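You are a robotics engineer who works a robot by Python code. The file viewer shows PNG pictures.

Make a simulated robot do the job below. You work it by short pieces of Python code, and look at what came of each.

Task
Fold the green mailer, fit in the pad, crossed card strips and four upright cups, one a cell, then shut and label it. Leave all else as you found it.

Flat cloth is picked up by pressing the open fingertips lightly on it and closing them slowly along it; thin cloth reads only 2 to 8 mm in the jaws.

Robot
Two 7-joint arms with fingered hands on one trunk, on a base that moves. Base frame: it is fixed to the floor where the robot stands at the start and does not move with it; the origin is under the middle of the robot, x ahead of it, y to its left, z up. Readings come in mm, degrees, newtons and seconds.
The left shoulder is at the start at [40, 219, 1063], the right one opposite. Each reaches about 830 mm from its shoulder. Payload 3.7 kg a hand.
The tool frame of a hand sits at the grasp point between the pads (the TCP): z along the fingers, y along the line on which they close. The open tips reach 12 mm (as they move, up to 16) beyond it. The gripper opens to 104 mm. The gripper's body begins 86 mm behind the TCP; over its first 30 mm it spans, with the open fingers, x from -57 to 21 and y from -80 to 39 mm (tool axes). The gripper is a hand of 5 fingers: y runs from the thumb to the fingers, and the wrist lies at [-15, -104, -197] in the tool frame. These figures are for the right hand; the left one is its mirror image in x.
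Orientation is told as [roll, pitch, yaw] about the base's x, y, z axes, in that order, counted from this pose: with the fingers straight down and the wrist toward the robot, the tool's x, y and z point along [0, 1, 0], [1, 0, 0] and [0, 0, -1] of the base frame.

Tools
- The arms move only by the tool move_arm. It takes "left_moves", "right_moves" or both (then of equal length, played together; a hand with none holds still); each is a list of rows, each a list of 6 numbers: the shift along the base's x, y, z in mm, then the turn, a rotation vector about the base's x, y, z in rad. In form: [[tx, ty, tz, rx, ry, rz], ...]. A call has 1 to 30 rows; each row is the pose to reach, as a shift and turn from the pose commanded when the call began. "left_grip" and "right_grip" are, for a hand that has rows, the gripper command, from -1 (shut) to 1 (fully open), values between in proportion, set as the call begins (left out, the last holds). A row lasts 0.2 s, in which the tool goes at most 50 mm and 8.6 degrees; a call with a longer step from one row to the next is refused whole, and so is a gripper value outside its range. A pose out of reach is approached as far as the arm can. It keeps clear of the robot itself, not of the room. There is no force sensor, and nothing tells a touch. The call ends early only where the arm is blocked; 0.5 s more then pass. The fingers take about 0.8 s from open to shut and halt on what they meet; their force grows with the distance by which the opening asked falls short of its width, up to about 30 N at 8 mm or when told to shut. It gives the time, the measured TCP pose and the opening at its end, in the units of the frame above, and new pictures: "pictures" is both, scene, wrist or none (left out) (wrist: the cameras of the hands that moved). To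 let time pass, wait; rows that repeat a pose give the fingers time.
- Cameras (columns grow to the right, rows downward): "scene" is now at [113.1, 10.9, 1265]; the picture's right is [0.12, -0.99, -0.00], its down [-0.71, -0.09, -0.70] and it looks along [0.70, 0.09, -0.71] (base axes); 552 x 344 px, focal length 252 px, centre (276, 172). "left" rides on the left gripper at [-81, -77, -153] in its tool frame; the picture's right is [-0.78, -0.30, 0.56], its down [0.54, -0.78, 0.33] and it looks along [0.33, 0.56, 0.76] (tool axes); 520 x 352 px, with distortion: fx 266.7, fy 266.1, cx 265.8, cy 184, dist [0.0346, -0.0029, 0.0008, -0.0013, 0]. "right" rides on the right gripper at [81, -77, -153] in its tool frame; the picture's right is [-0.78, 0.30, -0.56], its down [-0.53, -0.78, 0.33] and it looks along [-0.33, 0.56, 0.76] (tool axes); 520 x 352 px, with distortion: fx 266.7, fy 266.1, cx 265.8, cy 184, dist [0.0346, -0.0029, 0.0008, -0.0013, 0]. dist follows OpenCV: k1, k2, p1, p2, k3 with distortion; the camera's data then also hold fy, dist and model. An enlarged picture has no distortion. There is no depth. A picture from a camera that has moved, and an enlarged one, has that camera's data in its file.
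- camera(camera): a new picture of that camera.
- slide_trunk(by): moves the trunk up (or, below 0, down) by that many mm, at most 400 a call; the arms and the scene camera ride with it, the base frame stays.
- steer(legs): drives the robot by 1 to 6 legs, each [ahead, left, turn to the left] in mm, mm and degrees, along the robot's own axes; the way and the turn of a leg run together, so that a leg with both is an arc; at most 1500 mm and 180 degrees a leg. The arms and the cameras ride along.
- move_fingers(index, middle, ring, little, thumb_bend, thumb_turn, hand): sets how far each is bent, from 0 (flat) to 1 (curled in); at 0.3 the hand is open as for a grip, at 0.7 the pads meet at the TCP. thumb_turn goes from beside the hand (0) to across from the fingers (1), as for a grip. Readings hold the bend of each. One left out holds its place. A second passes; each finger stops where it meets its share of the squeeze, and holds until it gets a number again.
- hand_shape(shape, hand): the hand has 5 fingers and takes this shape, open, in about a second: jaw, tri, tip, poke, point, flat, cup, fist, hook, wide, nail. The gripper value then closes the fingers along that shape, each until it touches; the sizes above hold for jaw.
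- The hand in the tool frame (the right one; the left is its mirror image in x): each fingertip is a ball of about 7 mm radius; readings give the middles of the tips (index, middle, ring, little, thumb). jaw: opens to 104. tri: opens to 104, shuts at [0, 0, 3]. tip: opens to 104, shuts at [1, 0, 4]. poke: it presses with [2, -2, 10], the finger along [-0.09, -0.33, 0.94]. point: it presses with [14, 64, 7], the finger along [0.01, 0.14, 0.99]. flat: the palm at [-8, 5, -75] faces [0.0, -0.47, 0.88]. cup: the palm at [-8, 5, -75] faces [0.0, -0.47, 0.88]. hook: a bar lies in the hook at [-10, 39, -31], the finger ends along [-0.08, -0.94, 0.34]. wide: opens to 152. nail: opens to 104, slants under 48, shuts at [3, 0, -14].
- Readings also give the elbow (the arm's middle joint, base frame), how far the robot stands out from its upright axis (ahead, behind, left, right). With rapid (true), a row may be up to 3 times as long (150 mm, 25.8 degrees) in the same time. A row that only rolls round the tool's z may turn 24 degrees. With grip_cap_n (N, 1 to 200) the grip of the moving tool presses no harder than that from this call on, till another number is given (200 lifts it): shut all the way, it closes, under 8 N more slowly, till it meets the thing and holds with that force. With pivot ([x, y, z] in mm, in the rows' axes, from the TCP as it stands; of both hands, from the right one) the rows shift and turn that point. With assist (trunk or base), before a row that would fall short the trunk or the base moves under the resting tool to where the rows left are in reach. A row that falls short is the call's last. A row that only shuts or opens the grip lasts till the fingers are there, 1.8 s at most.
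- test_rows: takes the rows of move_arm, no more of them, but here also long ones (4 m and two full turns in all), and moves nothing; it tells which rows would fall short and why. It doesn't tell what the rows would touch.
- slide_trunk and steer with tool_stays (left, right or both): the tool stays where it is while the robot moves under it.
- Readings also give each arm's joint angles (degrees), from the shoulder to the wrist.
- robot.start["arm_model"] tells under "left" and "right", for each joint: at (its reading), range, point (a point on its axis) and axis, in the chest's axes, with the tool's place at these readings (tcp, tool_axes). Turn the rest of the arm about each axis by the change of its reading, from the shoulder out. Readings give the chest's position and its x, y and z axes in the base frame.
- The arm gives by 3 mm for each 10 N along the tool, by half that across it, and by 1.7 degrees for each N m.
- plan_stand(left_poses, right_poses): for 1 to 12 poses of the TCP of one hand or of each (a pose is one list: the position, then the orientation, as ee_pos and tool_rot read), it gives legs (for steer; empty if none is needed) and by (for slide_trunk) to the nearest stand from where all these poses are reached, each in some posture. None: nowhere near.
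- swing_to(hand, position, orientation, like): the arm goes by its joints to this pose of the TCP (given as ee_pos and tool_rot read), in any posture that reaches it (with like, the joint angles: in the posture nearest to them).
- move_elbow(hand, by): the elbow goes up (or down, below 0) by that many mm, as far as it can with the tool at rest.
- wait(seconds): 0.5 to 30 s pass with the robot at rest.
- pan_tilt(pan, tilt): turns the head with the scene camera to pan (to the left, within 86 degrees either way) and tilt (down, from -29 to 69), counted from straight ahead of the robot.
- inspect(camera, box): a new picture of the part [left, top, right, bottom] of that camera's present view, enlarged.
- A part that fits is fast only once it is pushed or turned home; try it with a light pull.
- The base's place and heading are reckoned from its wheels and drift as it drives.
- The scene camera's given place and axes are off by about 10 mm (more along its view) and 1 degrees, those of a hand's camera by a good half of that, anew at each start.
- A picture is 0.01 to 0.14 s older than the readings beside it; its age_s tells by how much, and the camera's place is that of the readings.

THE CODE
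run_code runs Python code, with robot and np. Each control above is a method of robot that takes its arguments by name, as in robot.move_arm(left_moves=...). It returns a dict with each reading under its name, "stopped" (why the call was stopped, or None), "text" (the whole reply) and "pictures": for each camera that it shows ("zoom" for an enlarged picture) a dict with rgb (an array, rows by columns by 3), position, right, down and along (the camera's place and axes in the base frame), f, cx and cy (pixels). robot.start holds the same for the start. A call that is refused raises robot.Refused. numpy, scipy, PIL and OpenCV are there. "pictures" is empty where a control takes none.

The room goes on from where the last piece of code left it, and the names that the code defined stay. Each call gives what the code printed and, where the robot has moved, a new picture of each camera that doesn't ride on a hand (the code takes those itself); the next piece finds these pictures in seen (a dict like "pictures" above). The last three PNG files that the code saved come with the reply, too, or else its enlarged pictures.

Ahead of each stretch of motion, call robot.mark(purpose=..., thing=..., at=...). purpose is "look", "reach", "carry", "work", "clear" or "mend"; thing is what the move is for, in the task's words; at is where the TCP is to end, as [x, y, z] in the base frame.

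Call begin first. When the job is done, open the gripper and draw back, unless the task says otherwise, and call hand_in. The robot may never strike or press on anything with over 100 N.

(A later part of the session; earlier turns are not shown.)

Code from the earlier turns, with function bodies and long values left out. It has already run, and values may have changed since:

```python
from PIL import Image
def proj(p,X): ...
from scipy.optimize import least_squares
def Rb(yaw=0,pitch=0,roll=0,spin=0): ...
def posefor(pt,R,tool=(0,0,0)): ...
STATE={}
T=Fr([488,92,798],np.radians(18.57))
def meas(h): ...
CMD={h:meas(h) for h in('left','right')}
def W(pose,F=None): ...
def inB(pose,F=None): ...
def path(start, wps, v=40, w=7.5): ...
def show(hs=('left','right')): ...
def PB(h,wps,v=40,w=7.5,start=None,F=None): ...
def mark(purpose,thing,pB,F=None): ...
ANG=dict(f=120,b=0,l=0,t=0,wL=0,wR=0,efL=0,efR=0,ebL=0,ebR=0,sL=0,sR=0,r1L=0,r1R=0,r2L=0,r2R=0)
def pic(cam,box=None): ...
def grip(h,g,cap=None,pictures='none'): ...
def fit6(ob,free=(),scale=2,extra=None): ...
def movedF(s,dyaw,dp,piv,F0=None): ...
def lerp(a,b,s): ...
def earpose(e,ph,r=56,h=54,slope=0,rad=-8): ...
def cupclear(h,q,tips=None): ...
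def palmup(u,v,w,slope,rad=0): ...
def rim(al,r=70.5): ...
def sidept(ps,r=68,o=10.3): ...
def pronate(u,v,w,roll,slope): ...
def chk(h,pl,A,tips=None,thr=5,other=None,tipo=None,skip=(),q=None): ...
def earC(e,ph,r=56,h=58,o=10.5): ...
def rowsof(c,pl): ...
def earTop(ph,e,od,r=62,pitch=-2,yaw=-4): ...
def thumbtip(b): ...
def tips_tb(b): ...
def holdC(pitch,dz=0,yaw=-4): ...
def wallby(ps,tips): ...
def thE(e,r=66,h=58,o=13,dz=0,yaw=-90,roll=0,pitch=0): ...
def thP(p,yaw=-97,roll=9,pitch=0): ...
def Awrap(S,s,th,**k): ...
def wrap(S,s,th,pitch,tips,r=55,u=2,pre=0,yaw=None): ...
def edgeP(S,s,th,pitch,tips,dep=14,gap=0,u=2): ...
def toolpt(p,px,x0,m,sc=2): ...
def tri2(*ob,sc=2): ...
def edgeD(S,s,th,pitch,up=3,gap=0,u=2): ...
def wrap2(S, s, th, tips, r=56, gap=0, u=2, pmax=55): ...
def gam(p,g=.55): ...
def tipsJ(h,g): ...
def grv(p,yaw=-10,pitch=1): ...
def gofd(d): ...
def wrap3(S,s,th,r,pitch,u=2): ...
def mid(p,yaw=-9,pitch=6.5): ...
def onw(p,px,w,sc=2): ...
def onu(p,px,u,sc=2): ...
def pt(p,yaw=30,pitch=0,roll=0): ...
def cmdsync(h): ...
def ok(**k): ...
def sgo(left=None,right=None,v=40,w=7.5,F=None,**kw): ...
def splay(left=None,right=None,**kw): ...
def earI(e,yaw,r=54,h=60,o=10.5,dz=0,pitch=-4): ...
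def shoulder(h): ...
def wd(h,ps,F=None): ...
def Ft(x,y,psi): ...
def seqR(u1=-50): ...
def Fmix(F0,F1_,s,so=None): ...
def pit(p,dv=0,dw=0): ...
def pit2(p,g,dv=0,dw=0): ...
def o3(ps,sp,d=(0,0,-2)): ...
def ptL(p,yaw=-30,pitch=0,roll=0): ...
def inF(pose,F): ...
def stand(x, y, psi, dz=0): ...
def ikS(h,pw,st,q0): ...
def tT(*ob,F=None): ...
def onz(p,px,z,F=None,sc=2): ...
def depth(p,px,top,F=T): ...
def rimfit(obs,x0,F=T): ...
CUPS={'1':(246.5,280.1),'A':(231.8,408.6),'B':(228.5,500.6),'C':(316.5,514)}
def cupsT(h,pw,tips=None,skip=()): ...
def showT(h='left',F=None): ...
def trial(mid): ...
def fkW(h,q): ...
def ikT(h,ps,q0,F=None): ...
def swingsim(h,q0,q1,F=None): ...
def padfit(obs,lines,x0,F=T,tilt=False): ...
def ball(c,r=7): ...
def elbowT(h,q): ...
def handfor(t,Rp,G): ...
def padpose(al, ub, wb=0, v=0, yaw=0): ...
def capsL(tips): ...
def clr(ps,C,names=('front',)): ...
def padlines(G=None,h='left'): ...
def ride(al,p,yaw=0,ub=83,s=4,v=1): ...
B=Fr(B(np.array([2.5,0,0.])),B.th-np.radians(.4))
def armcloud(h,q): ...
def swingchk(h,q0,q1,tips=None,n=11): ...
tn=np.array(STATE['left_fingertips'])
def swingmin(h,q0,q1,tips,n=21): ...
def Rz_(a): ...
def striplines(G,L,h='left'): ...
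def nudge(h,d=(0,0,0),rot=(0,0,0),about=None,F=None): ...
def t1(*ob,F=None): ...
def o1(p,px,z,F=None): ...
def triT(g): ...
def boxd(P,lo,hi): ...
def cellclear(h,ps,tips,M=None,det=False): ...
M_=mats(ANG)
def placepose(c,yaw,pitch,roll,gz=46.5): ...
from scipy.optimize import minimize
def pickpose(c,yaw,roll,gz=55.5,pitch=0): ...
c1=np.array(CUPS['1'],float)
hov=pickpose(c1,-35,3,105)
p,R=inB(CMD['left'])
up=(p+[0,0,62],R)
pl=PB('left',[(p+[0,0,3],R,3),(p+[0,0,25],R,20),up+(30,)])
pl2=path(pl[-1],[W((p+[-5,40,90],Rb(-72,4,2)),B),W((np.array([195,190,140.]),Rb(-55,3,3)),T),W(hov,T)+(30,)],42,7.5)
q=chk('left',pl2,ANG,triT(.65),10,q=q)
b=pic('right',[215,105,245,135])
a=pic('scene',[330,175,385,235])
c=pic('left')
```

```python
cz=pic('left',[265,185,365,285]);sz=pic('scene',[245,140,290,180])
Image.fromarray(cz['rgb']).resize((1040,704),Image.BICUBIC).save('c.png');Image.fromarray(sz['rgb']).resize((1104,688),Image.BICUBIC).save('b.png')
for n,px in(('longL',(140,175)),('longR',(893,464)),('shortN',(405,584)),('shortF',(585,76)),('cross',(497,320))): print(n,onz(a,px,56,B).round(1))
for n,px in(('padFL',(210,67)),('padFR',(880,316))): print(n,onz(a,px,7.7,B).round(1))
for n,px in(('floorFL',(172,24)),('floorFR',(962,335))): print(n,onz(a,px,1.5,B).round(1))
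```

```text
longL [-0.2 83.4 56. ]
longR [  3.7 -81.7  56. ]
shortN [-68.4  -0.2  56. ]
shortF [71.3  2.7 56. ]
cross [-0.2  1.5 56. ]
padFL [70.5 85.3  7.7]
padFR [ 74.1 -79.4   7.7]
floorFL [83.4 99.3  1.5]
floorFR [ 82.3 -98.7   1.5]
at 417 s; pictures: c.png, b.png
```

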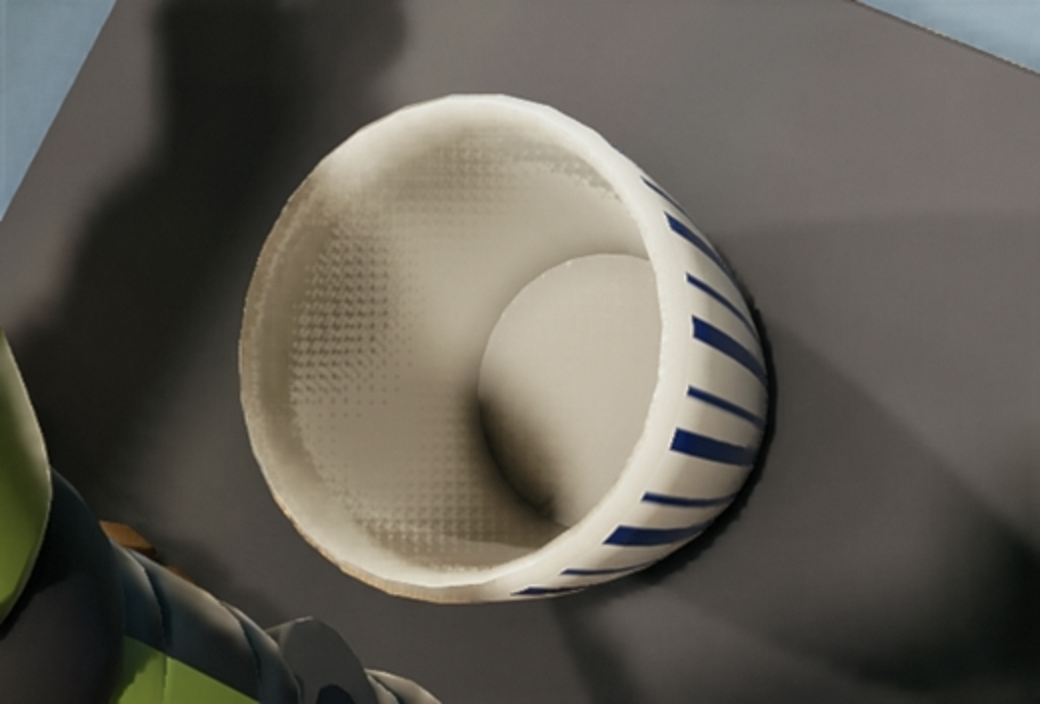

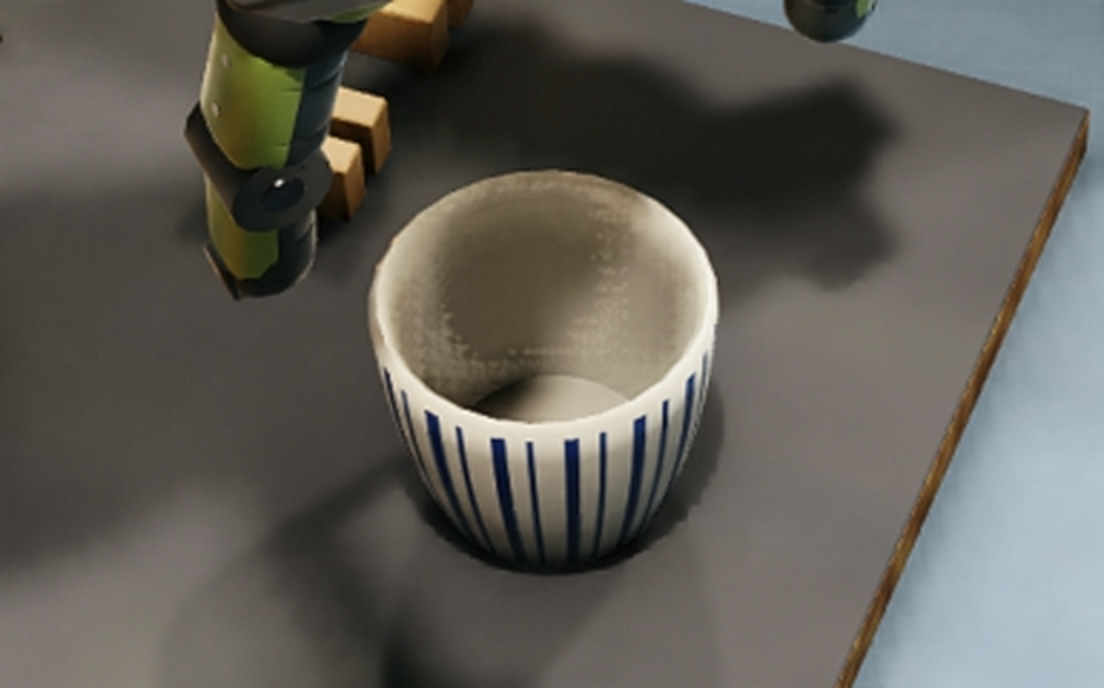

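```python
L=[(239,370),(250,290),(288,204),(360,128),(470,94),(560,113),(258,470),(330,558),(440,602)]
S=[(369,305),(392,240),(450,193),(545,170),(640,190),(700,243),(718,300)]
print(rimfit([(cz,L),(sz,S)],[246,280,63,29.5]))
for z in (60,62,64):
    for nm,pp,px in(('hand',cz,L),('scene',sz,S)):
        P=np.array([onz(pp,x,z)[:2] for x in px]);s=least_squares(lambda x:np.linalg.norm(P-x[:2],axis=1)-x[2],[246,280,29]);print(z,nm,s.x.round(1))
# fingertip check with the hand camera
print([ (np.array(proj(c,T(np.array(t))))*2).round() for t in ([283.1,245.8,107.2],[292.9,259.3,108.9],[204.7,308.5,108.1])])
```

```text
(array([239.6, 277.4,  70.7,  27.6]), np.float64(0.7))
60 hand [246.1 278.5  28.9]
60 scene [247.8 280.9  28.8]
62 hand [244.9 278.3  28.6]
62 scene [246.2 280.2  28.7]
64 hand [243.8 278.1  28.3]
64 scene [244.6 279.6  28.6]
[array([[514., 326.]]), array([[480., 348.]]), array([[590., 597.]])]
at 417 s; pictures: none, as the robot has not moved
```

```python
Bm=[(479,400),(490,335),(520,290),(570,260),(610,254),(490,455),(520,500),(550,520)]
for z in (15.5,17.5,19.5):
    P=np.array([onz(cz,x,z)[:2] for x in Bm]);s=least_squares(lambda x:np.linalg.norm(P-x[:2],axis=1)-x[2],[246,280,18]);print(z,s.x.round(1))
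print(onz(sz,(550,570),13.5).round(1),onz(cz,(768,400),13.5).round(1))
print(tT((sz,(1088,110)),(c,(553,304))))
```

```text
15.5 [247.6 278.8  18.3]
17.5 [246.7 278.6  18.2]
19.5 [245.7 278.4  18. ]
[228.  274.2  13.5] [227.9 269.5  13.5]
(array([355.7, 216.3,  17.1]), [1.1, 1.1])
at 417 s; pictures: none, as the robot has not moved
```

```python
g=pickpose((246.3,280.2),-35,3,52.5)
mark('reach','first cup',g[0],T)
sgo(left=[g+(20,)],F=T)
showT()
splay(left=[CMD['left']],lg=-1,grip_cap_n=10)
showT()
sz=pic('scene',[240,130,295,185]);cz=pic('left',[240,170,380,310])
```

```text
left tcpB [ 32.8 260.9  53.9] err [ 0.8  0.2 -0.2] ang 0.2 open 85.0 bend [0.37, 0.37, 0.95, 0.96, 0.37, 0.98] q [ 45  46 -54  93  57 -55   2]
left tcp [246.5 280.3  58.3] err [ 0.8  0.1 -0.2] open 85.0 tips [[283.3, 245.8, 54.1], [293.1, 259.2, 55.8], [254.0, 302.7, 115.4], [258.7, 311.9, 121.7], [205.0, 308.6, 55.0]]
left tcpB [ 32.8 261.   54. ] err [ 0.7  0.3 -0.1] ang 0.2 open 51.9 bend [0.51, 0.52, 0.95, 0.96, 0.48, 1.0] q [ 45  46 -54  93  57 -55   2]
left tcp [246.4 280.4  58.4] err [ 0.7  0.2 -0.1] open 51.9 tips [[266.7, 254.6, 53.6], [276.1, 270.9, 54.3], [253.9, 302.8, 115.5], [258.6, 312.1, 121.8], [216.1, 301.5, 55.4]]
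at 420 s; pictures: scene, 990_zoom.png, 991_zoom.png
```

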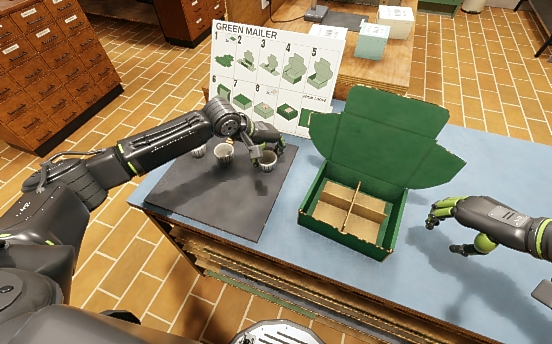

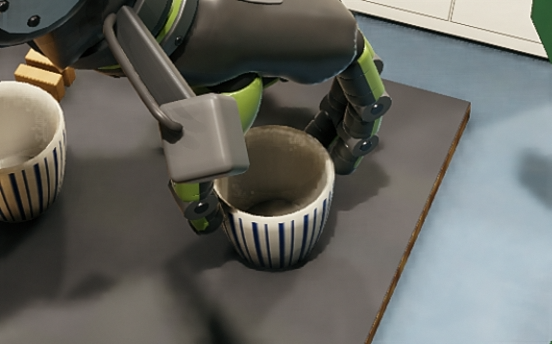

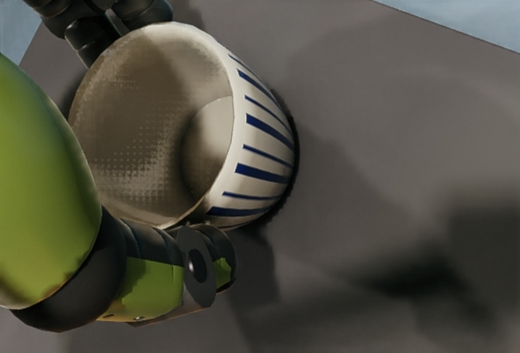

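```python
def cupgrip(h='left'):
    p,R=inF(meas(h),T);t=(p+np.array(STATE[h+'_fingertips'])@R.T)[[0,1,4]]
    s=least_squares(lambda x:np.linalg.norm(t[:,:2]-x[:2],axis=1)-x[2],[p[0],p[1],34]);c=np.array([s.x[0],s.x[1],13.5])
    print('cup base',c.round(1),'r',s.x[2].round(1));return R.T@(c-p)
def cupat(c,w,yaw,roll,pitch=0): return posefor([c[0],c[1],w],Rb(yaw,pitch,roll),GC)
def carrycup(cell,yaw,roll,via,wh=66):
    p,R=inF(CMD['left'],T)
    e=cupat(cell,wh,yaw,roll);e1=cupat((cell[0]-2,cell[1]+12),100,yaw,roll)
    return path(CMD['left'],[W((p+[0,0,10],R),T)+(8,),W((p+[-2,-2,60],R),T)+(28,)]+[W(v,T) for v in via]+[W(e1,B),W(e,B)+(18,)],40,7.5),e
GC=cupgrip();print(GC)
tc=np.array(STATE['left_fingertips'])
pl,e=carrycup((-45,-46),-51,3,[(np.array([200,190,156.]),Rb(-46,0,3))])
q=chk('left',pl,ANG,tc,8,other=[CMD['right']])
print([ (inB(x)[0]+inB(x)[1]@GC).round().tolist() for x in pl])
print(cellclear('left',cupat((-45,-46),7.7,-51,3),tc,M_,True))
```

```text
cup base [242.6 279.3  13.5] r 34.5
[-5.57 -2.5  44.66]
0 [ 32. 261.  60.] 0 []  -8
1 [ 32. 260.  77.] 0 []  -8
2 [ 31. 259. 107.] 0 []  22
left 14 end q [ 54.  16. -68. 105.  44. -72.  17.]
[[28.0, 259.0, 15.0], [28.0, 259.0, 32.0], [27.0, 257.0, 62.0], [23.0, 247.0, 81.0], [10.0, 213.0, 98.0], [-2.0, 172.0, 106.0], [-11.0, 135.0, 107.0], [-21.0, 92.0, 106.0], [-30.0, 47.0, 105.0], [-39.0, 8.0, 104.0], [-45.0, -22.0, 102.0], [-47.0, -36.0, 99.0], [-47.0, -43.0, 86.0], [-45.0, -46.0, 66.0]]
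{'front': (np.float64(10.4), 'th'), 'rollR': (np.float64(5.9), 'f0'), 'inR': (np.float64(4.9), 'f0'), 'long': (np.float64(4.8), 't1'), 'short': (np.float64(4.2), 't4')}
at 420 s; pictures: none, as the robot has not moved
```

```python
L=[(69,135),(74,100),(88,66),(115,38),(145,23),(175,22),(76,170),(100,208)]
L=[(2*x,2*y) for x,y in L]
for z in (60,62):
    P=np.array([onz(cz,x,z)[:2] for x in L]);s=least_squares(lambda x:np.linalg.norm(P-x[:2],axis=1)-28.7,[246,280]);print(z,s.x.round(1),np.abs(s.fun).max().round(1))
print(onz(sz,(2*272,2*270),13.5).round(1),onz(cz,(2*295,2*150),13.5).round(1))
print(np.array(STATE['left_fingertips']))
cz2=pic('left',[230,150,330,250]);Image.fromarray(cz2['rgb']).resize((1040,704),Image.BICUBIC).save('c.png')
```

```text
60 [245.1 277.5] 1.7
62 [243.  277.2] 2.0
[227.5 275.6  13.5] [227.5 268.9  13.5]
[[ -9.9  31.4   4.3]
 [  8.9  29.8   4.6]
 [ 25.8  -6.7 -55.7]
 [ 36.4  -8.1 -61.5]
 [ -0.2 -36.9   3. ]]
at 420 s; pictures: c.png
```

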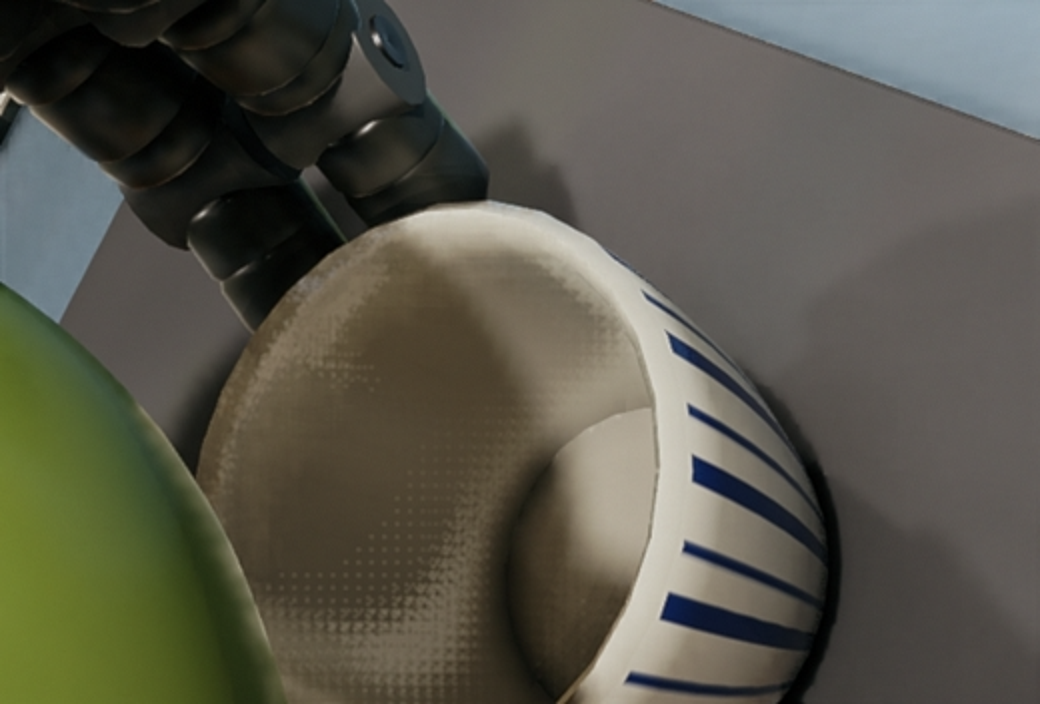

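```python
GC[0]=-4.5
def bestspot(su,sv,y0,roll,g=.17,pitch=0,umax=44):
    t=triT(g)+[0,GC[1],0]
    def f(x):
        pen=max(0,x[1]-umax)+max(0,x[2]-54)+max(0,35-x[1])+max(0,35-x[2])
        return -cellclear('left',cupat((su*x[1]+1,sv*x[2]+1),7.7,x[0],roll,pitch),t,M_)+pen
    s=minimize(f,[y0,42,48],method='Nelder-Mead',options=dict(initial_simplex=np.array([y0,42,48])+np.vstack([np.zeros(3),np.diag([8,-3,3])]),maxfev=250,xatol=.3,fatol=.05))
    x=s.x;c=(su*x[1]+1,sv*x[2]+1);print(np.round(c,1),round(x[0],1),{k:(float(v[0]),v[1]) for k,v in cellclear('left',cupat(c,7.7,x[0],roll,pitch),t,M_,True).items()});return c,x[0]
for sv in(-1,1): bestspot(-1,sv,-55,3)
```

```text
[-43.  -47.6] -55.5 {'efR': (10.0, 'f0'), 'sideR': (11.4, 'f0'), 'rollR': (4.9, 'f0'), 'inR': (3.5, 'f0'), 'long': (3.2, 't1'), 'short': (3.4, 't4')}
[-43.   48.2] -55.9 {'efL': (9.1, 'th'), 'sideL': (11.9, 'th'), 'rollL': (8.6, 'th'), 'inL': (3.4, 'th'), 'long': (3.4, 't1'), 'short': (3.5, 'f0')}
at 420 s; pictures: none, as the robot has not moved
```

```python
cell=(-43,-47.6);yw=-55.5
pl,e=carrycup(cell,yw,3,[(np.array([200,190,156.]),Rb(-48,0,3))],wh=45)
mark('carry','first cup into the near right cell',cupat(cell,7.7,yw,3)[0])
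splay(left=pl)
print(np.array(STATE['left_fingertips']))
a=pic('scene',[325,175,400,245]); b=pic('right',[170,60,300,190]); c=pic('left',[200,130,400,330])
```

```text
left tcpB [-39.  -51.6  88. ] err [ 0.9 -3.1 -1.8] ang 0.2 open 48.7 bend [0.52, 0.53, 1.0, 1.0, 0.52, 1.0] q [ 53  15 -69 101  46 -68  11]
[[ -8.5  29.7   4. ]
 [  9.4  29.3   4.5]
 [ 25.1  -5.1 -64.8]
 [ 37.7  -5.8 -70.2]
 [  0.5 -35.3   2.5]]
at 424 s; pictures: scene, 996_zoom.png, 997_zoom.png, 998_zoom.png
```

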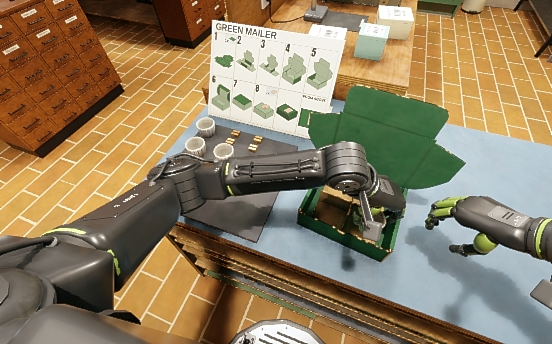

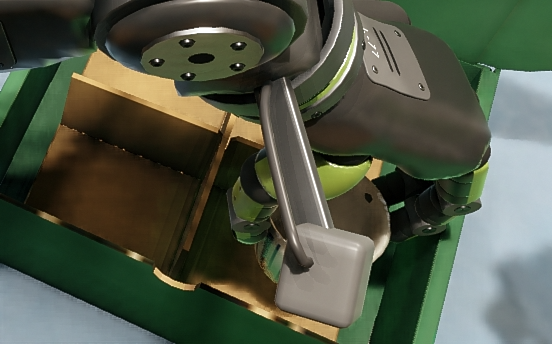

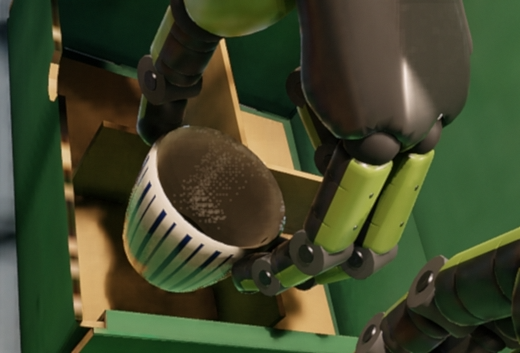

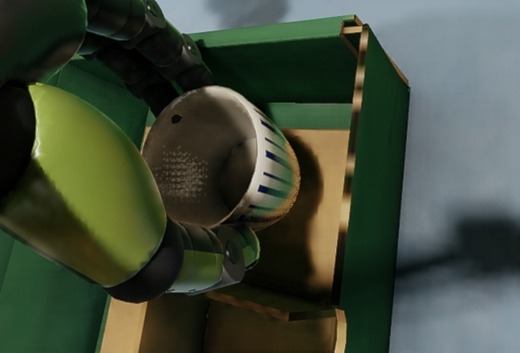

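```python
c2=pic('left',[230,150,330,250])
Image.fromarray(np.vstack([cz2['rgb'],c2['rgb']])).save('c.png')
def cupl(base,up=(0,0,1),h=49):
    up=np.array(up,float);e1=np.cross(up,[0,1,0]);e1/=np.linalg.norm(e1);e2=np.cross(up,e1);o=[]
    for z,r in((0,18.5),(h,28.7)):
        o.append([base+up*z+r*(np.cos(t)*e1+np.sin(t)*e2) for t in np.linspace(0,2*np.pi,37)])
    return o
def drawl(p,lines,F=None,col=(255,0,0)):
    from PIL import ImageDraw
    im=Image.fromarray(p['rgb']).resize((p['rgb'].shape[1]*2,p['rgb'].shape[0]*2),Image.BICUBIC);d=ImageDraw.Draw(im)
    for l in lines: d.line([tuple(np.array(proj(p,(F or B)(np.array(x,float)))).ravel()*2) for x in l],fill=col,width=1)
    return im
p,R=inB(meas('left'));cb=p+R@GC;print(cb)
b=pic('right',[170,90,280,190])
drawl(b,cupl(cb)).save('b.png');drawl(c2,cupl(cb)).save('a.png')
```

```text
[-42.23 -50.89  43.19]
at 424 s; pictures: c.png, b.png, a.png
```

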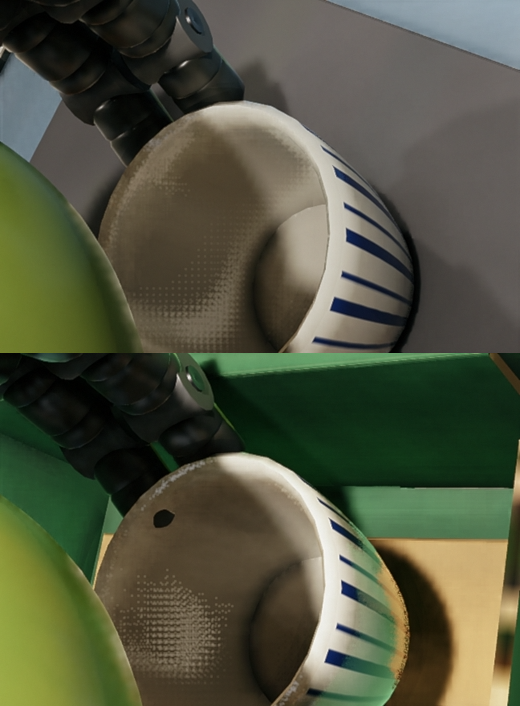

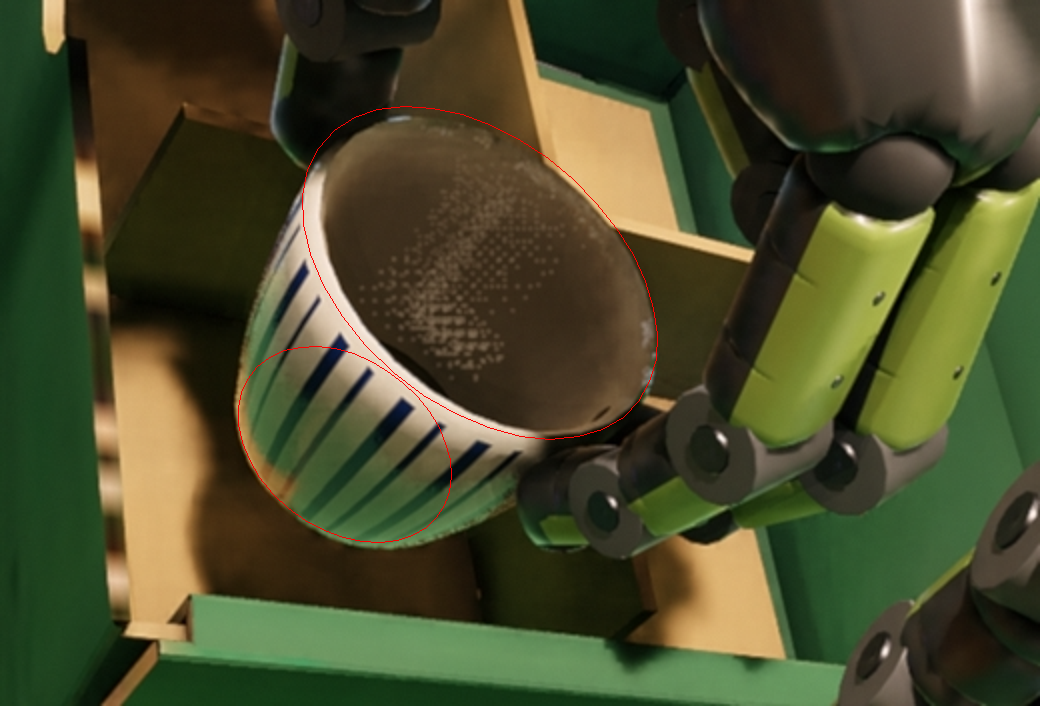

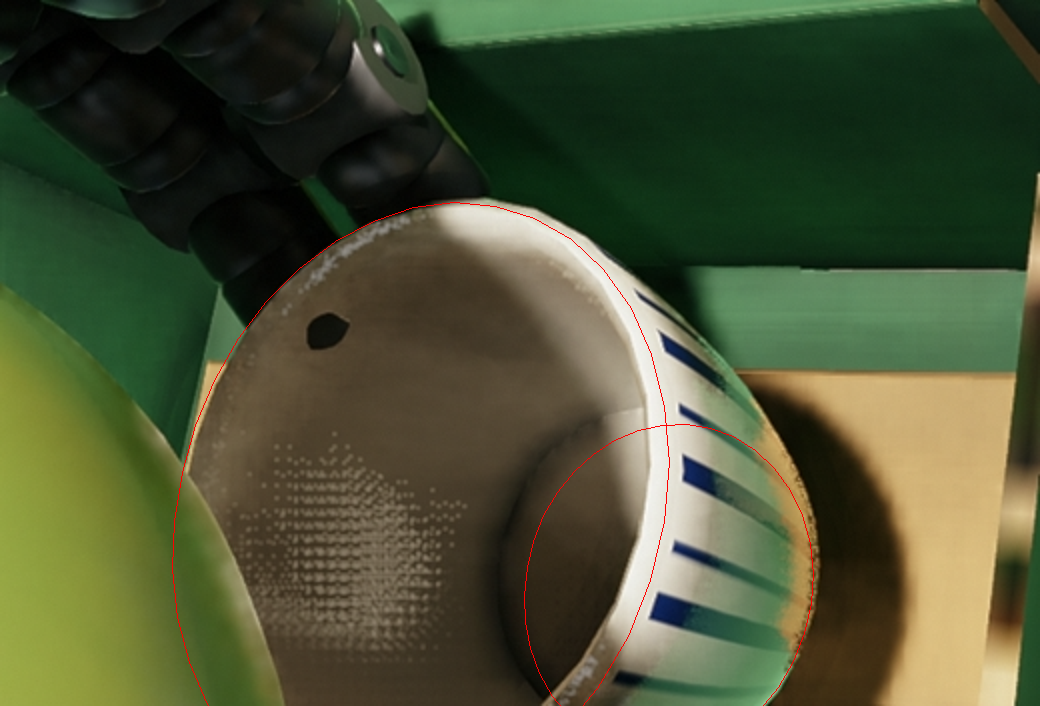

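```python
sgo(left=[cupat((cell[0],cell[1]+.5),14,yw,3)+(16,),cupat((cell[0],cell[1]+.5),7.2,yw,3)+(4,)])
p,R=inB(meas('left'));cb=p+R@GC;print(cb)
a=pic('scene',[325,175,400,245]); b=pic('right',[170,90,280,190]); c=pic('left',[200,130,400,330])
drawl(b,cupl(cb)).save('b.png');drawl(c,cupl(cb)).save('c.png');drawl(a,cupl(cb)).save('a.png')
```

```text
left tcpB [-39.2 -50.1  54.7] err [ 0.6 -2.2  2.7] ang 0.2 open 48.7 bend [0.52, 0.53, 1.0, 1.0, 0.52, 1.0] q [ 50  16 -71  98  44 -64   9]
[-42.36 -49.45   9.88]
at 425 s; pictures: scene, b.png, c.png, a.png
```

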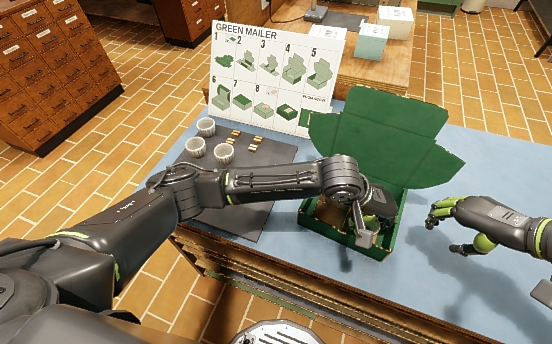

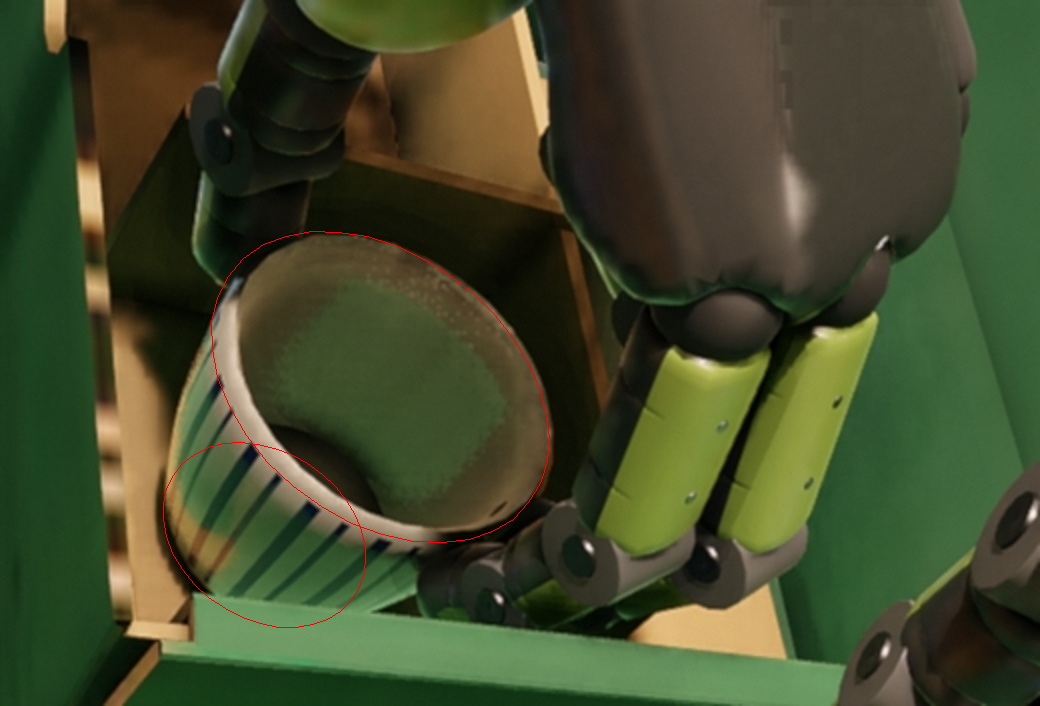

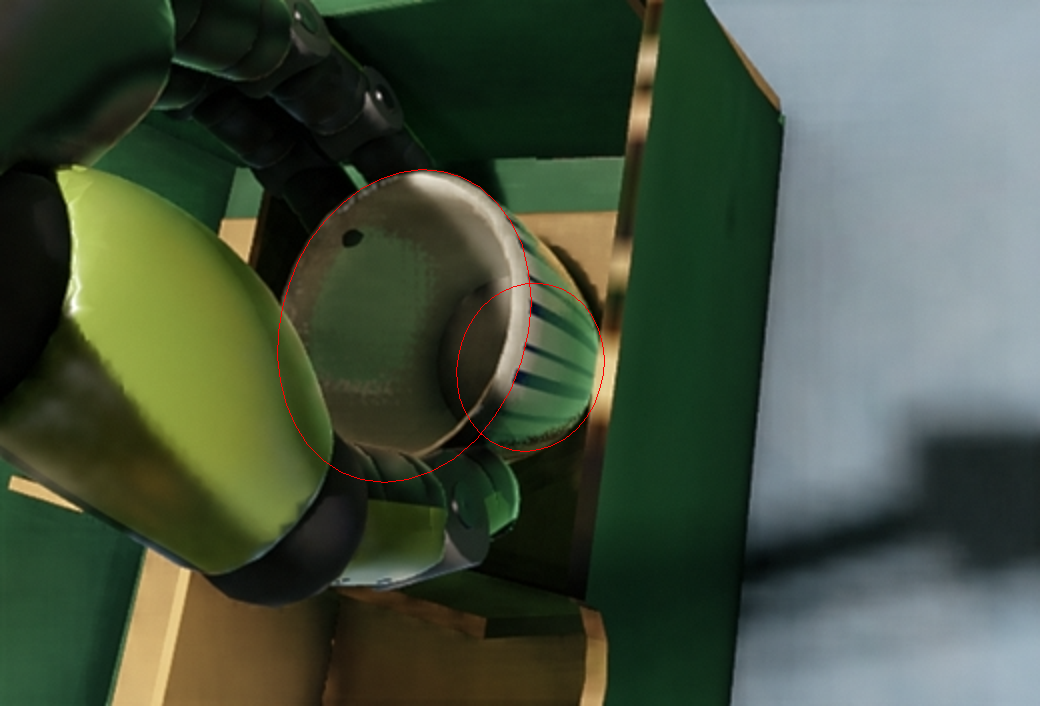

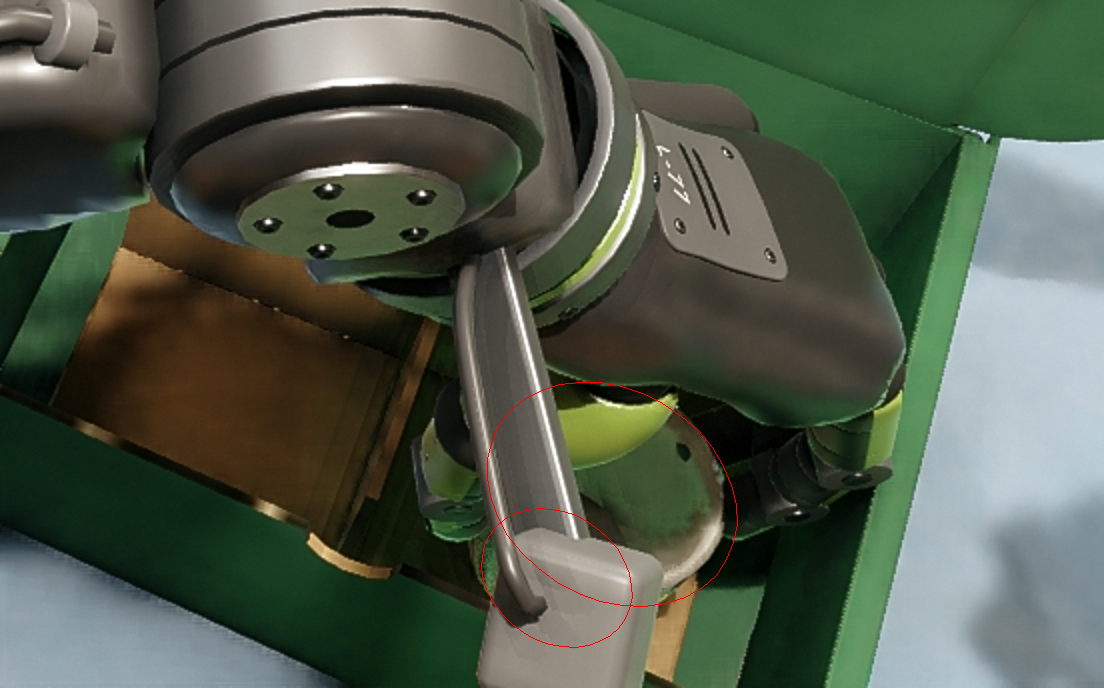

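```python
def letgo(g=.17):
    pm,Rm=inB(meas('left'));p,R=inB(CMD['left']);d=R@[0,GC[1],0]
    t=np.array([p[0]+d[0],p[1]+d[1],pm[2]-.3])
    mark('clear','cup: let go and lift out',t+[0,0,60])
    splay(left=[W((t,R),B)]*2,lg=g);print(np.array(STATE['left_fingertips'])[[0,1,4]].tolist());return t,R
t,R=letgo()
b=pic('right',[170,90,280,190]); c=pic('left',[200,130,400,330])
```

```text
left tcpB [-41.9 -46.9  53.3] err [-0.6 -1.  -1.1] ang 0.2 open 61.1 bend [0.46, 0.47, 1.0, 1.0, 0.47, 1.0] q [ 50  16 -71  99  44 -64   9]
[[-9.2, 37.1, 3.8], [9.3, 37.1, 3.6], [-0.4, -38.9, 2.8]]
at 426 s; pictures: scene, 1010_zoom.png, 1011_zoom.png
```

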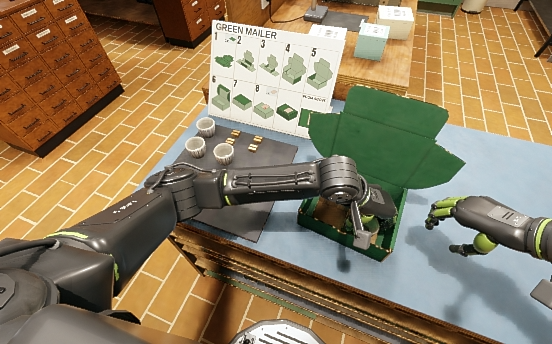

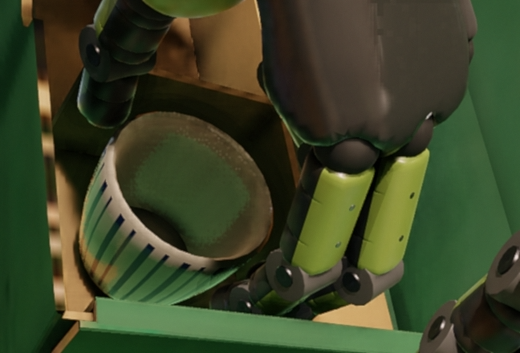

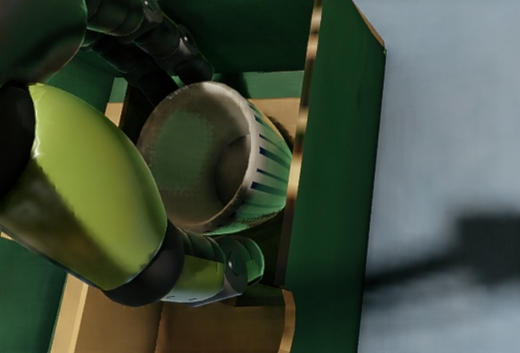

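```python
def tocup(c,yaw,roll,name,t,R,via,zh=100):
    splay(left=PB('left',[(t+[0,0,8],R,8),(t+[0,0,50],R,30)]))
    hov=pickpose(c,yaw,roll,zh);mark('reach',name,hov[0],T)
    pl=path(CMD['left'],[W(v,F) for v,F in via]+[W(hov,T)+(30,)],42,7.5)
    chk('left',pl,ANG,triT(.6),8)
    splay(left=pl,lg=.6);showT()
    return pic('left',[245,165,375,295])
cz=tocup((229.5,408.5),-30,3,'second cup',t,R,[((t+[0,45,75],Rb(-52,0,3)),B),((np.array([200,250,132.]),Rb(-42,0,3)),T)])
Image.fromarray(cz['rgb']).resize((1040,704),Image.BICUBIC).save('c.png')
a=pic('scene',[325,175,400,245]);Image.fromarray(a['rgb']).resize((1104,688),Image.BICUBIC).save('a.png')
```

```text
left tcpB [-41.5 -50.  103.9] err [-0.3 -4.1 -0.5] ang 0.2 open 61.0 bend [0.46, 0.46, 0.95, 0.96, 0.47, 1.0] q [ 55  16 -69 103  48 -70  12]
left 13 end q [ 45.  63. -50.  93.  74. -52.  -9.]
left tcpB [ -2.9 383.1 104.8] err [-0.2 -2.2  3.2] ang 0.4 open 83.0 bend [0.38, 0.38, 0.95, 0.96, 0.38, 0.99] q [ 45  63 -49  94  74 -53  -9]
left tcp [228.4 406.3 109.2] err [-0.5 -2.2  3.2] open 83.0 tips [[267.2, 374.2, 104.6], [274.9, 389.8, 106.2], [233.9, 428.9, 165.1], [238.4, 438.7, 172.1], [186.9, 432.4, 106.2]]
at 431 s; pictures: scene, c.png, a.png
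```

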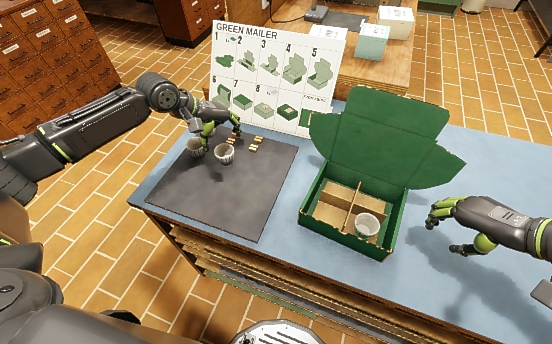

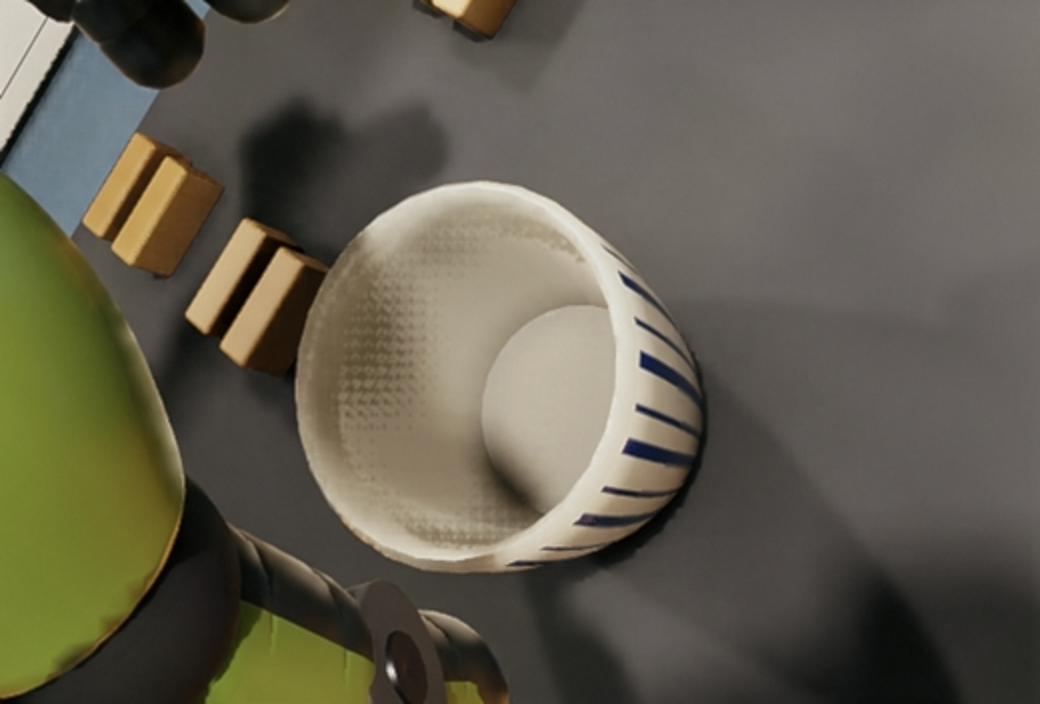

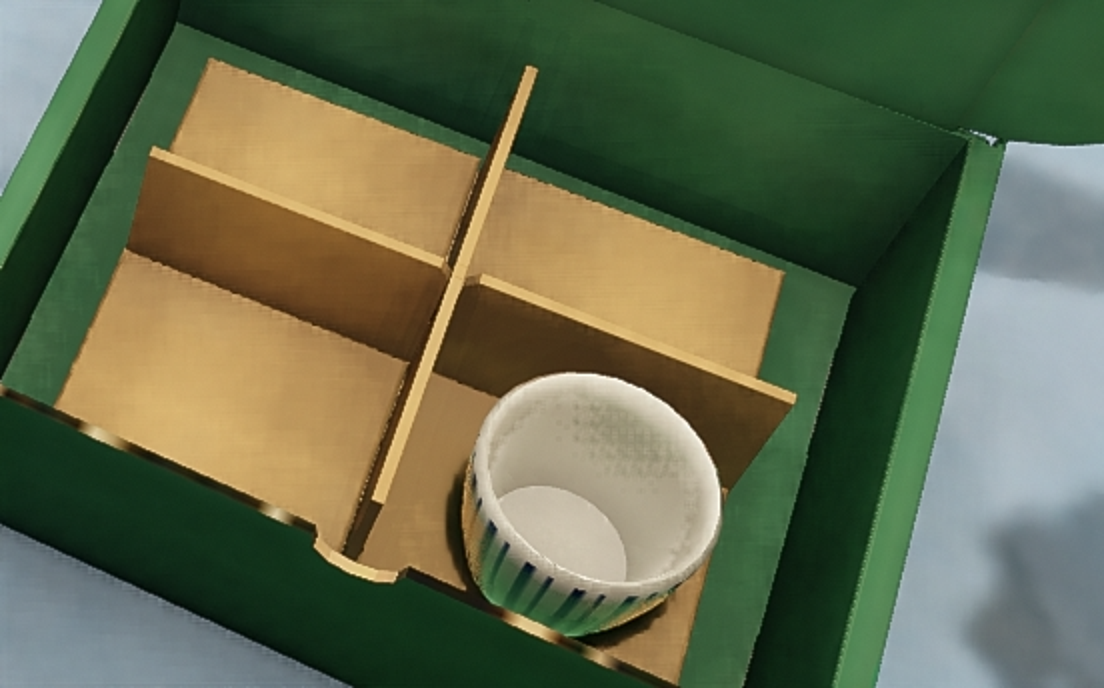

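```python
def rim(p,L,z=62,F=T):
    P=np.array([onz(p,x,z,F)[:2] for x in L]);s=least_squares(lambda x:np.linalg.norm(P-x[:2],axis=1)-x[2],[*P.mean(0),28.7]);print('rim',s.x.round(1),np.abs(s.fun).max().round(1));return s.x[:2]
print(rim(a,[(580,372),(505,394),(474,450),(660,398),(710,455),(721,510)],56,B))
cc=rim(cz,[(295,380),(306,318),(334,262),(400,203),(480,181),(540,196),(310,462),(375,545),(460,572)])+[-1.5,1.3]
def grab(cc,yaw,roll,name):
    g=pickpose(cc,yaw,roll,52.5);mark('reach',name,g[0],T)
    sgo(left=[g+(20,)],F=T);showT()
    splay(left=[CMD['left']],lg=-1,grip_cap_n=10);showT();print(np.array(STATE['left_fingertips'])[[0,1,4]].tolist())
    return cupgrip()
GC=grab(cc,-30,3,'second cup');print(GC)
c2=pic('left',[230,150,330,250]);p,R=inB(meas('left'));drawl(c2,cupl(p+R@GC)).save('c.png')
```

```text
rim [-38.8 -44.5  28.7] 0.3
[-38.79 -44.51]
rim [229.9 407.9  28.4] 0.3
left tcpB [ -2.4 385.4  56.7] err [ 1.5 -0.4  2.6] ang 0.4 open 83.0 bend [0.38, 0.38, 0.95, 0.96, 0.38, 0.99] q [ 40  61 -50  90  72 -48 -11]
left tcp [229.2 408.6  61.1] err [ 1.5 -0.7  2.6] open 83.0 tips [[268.0, 376.4, 56.6], [275.7, 392.0, 58.2], [234.7, 431.3, 117.0], [239.3, 441.1, 124.0], [187.7, 434.6, 58.0]]
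left tcpB [ -2.4 385.4  57.2] err [ 1.5 -0.4  3.1] ang 0.4 open 49.8 bend [0.5, 0.51, 0.96, 0.98, 0.51, 1.0] q [ 40  61 -50  90  72 -48 -11]
left tcp [229.2 408.6  61.6] err [ 1.5 -0.7  3.1] open 49.8 tips [[251.7, 385.2, 57.2], [261.5, 400.5, 58.2], [234.9, 431.4, 119.9], [238.6, 441.0, 126.8], [201.7, 425.5, 58.1]]
[[-9.1, 31.2, 3.9], [9.1, 31.9, 3.8], [0.6, -32.3, 3.6]]
cup base [230.2 409.6  13.5] r 32.6
[-0.88  0.36 48.11]
at 433 s; pictures: scene, c.png
```

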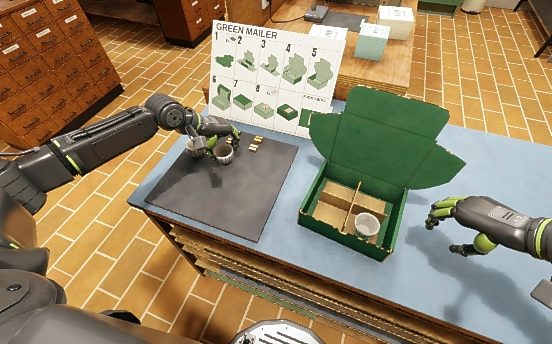

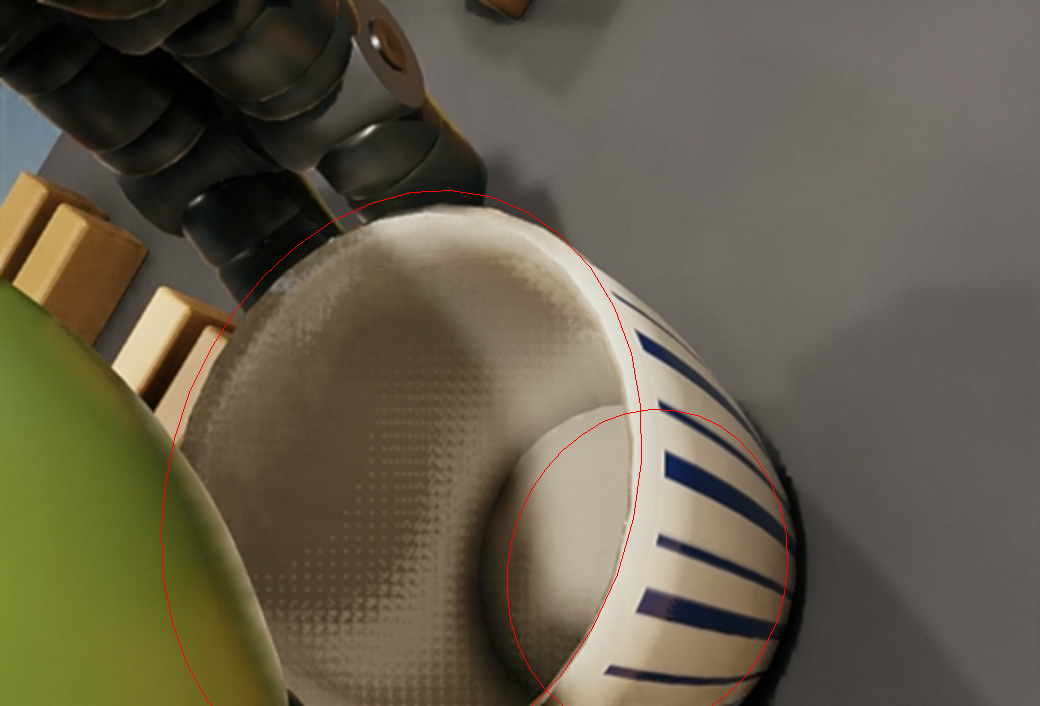

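```python
GC[1]=-.3
cell,yw=bestspot(-1,1,-53,3,umax=43)
pl,e=carrycup(cell,yw,3,[(np.array([205,300,140.]),Rb(-40,0,3)),(np.array([175,180,156.]),Rb(-55,0,3))],wh=40)
print([ (inB(x)[0]+inB(x)[1]@GC).round().tolist() for x in pl])
q=chk('left',pl,ANG,np.array(STATE['left_fingertips']),8,other=[CMD['right']])
```

```text
[-41.9  49.7] -53.0 {'front': (10.6, 'th'), 'efL': (10.4, 'th'), 'rollL': (8.9, 'th'), 'inL': (4.7, 'th'), 'long': (4.7, 't1'), 'short': (4.7, 't0')}
[[-4.0, 387.0, 13.0], [-4.0, 387.0, 34.0], [-5.0, 385.0, 64.0], [-6.0, 366.0, 75.0], [-8.0, 320.0, 82.0], [-11.0, 274.0, 88.0], [-13.0, 235.0, 94.0], [-17.0, 197.0, 100.0], [-22.0, 158.0, 103.0], [-31.0, 113.0, 103.0], [-42.0, 72.0, 101.0], [-44.0, 59.0, 98.0], [-45.0, 54.0, 85.0], [-44.0, 51.0, 65.0], [-42.0, 50.0, 40.0]]
left 15 end q [ 50.  31. -65. 109.  52. -66.   5.]
at 433 s; pictures: none, as the robot has not moved
```

```python
pl,e=carrycup(cell,yw,3,[(np.array([205,300,140.]),Rb(-40,0,3)),(np.array([175,180,156.]),Rb(-55,0,3))],wh=30)
mark('carry','second cup into the near left cell',cupat(cell,7.7,yw,3)[0])
splay(left=pl)
def look3():
    global a,b,c,cb
    print(np.array(STATE['left_fingertips'])[[0,1,4]].tolist())
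    p,R=inB(meas('left'));cb=p+R@GC;print('cup base',cb.round(1))
    a=pic('scene',[310,165,400,245]); b=pic('right',[170,60,300,190]); c=pic('left',[200,130,400,330])
    drawl(b,cupl(cb)).save('b.png');drawl(c,cupl(cb)).save('c.png');drawl(a,cupl(cb)).save('a.png')
look3()
```

```text
left tcpB [-43.1  46.6  78.1] err [-0.1 -1.9  0. ] ang 0.3 open 48.6 bend [0.51, 0.51, 1.0, 1.0, 0.51, 1.0] q [ 49  31 -66 109  51 -64   6]
[[-9.1, 31.2, 3.9], [9.1, 31.9, 3.8], [0.6, -32.3, 3.6]]
cup base [-42.   47.6  30. ]
at 437 s; pictures: scene, b.png, c.png, a.png
```

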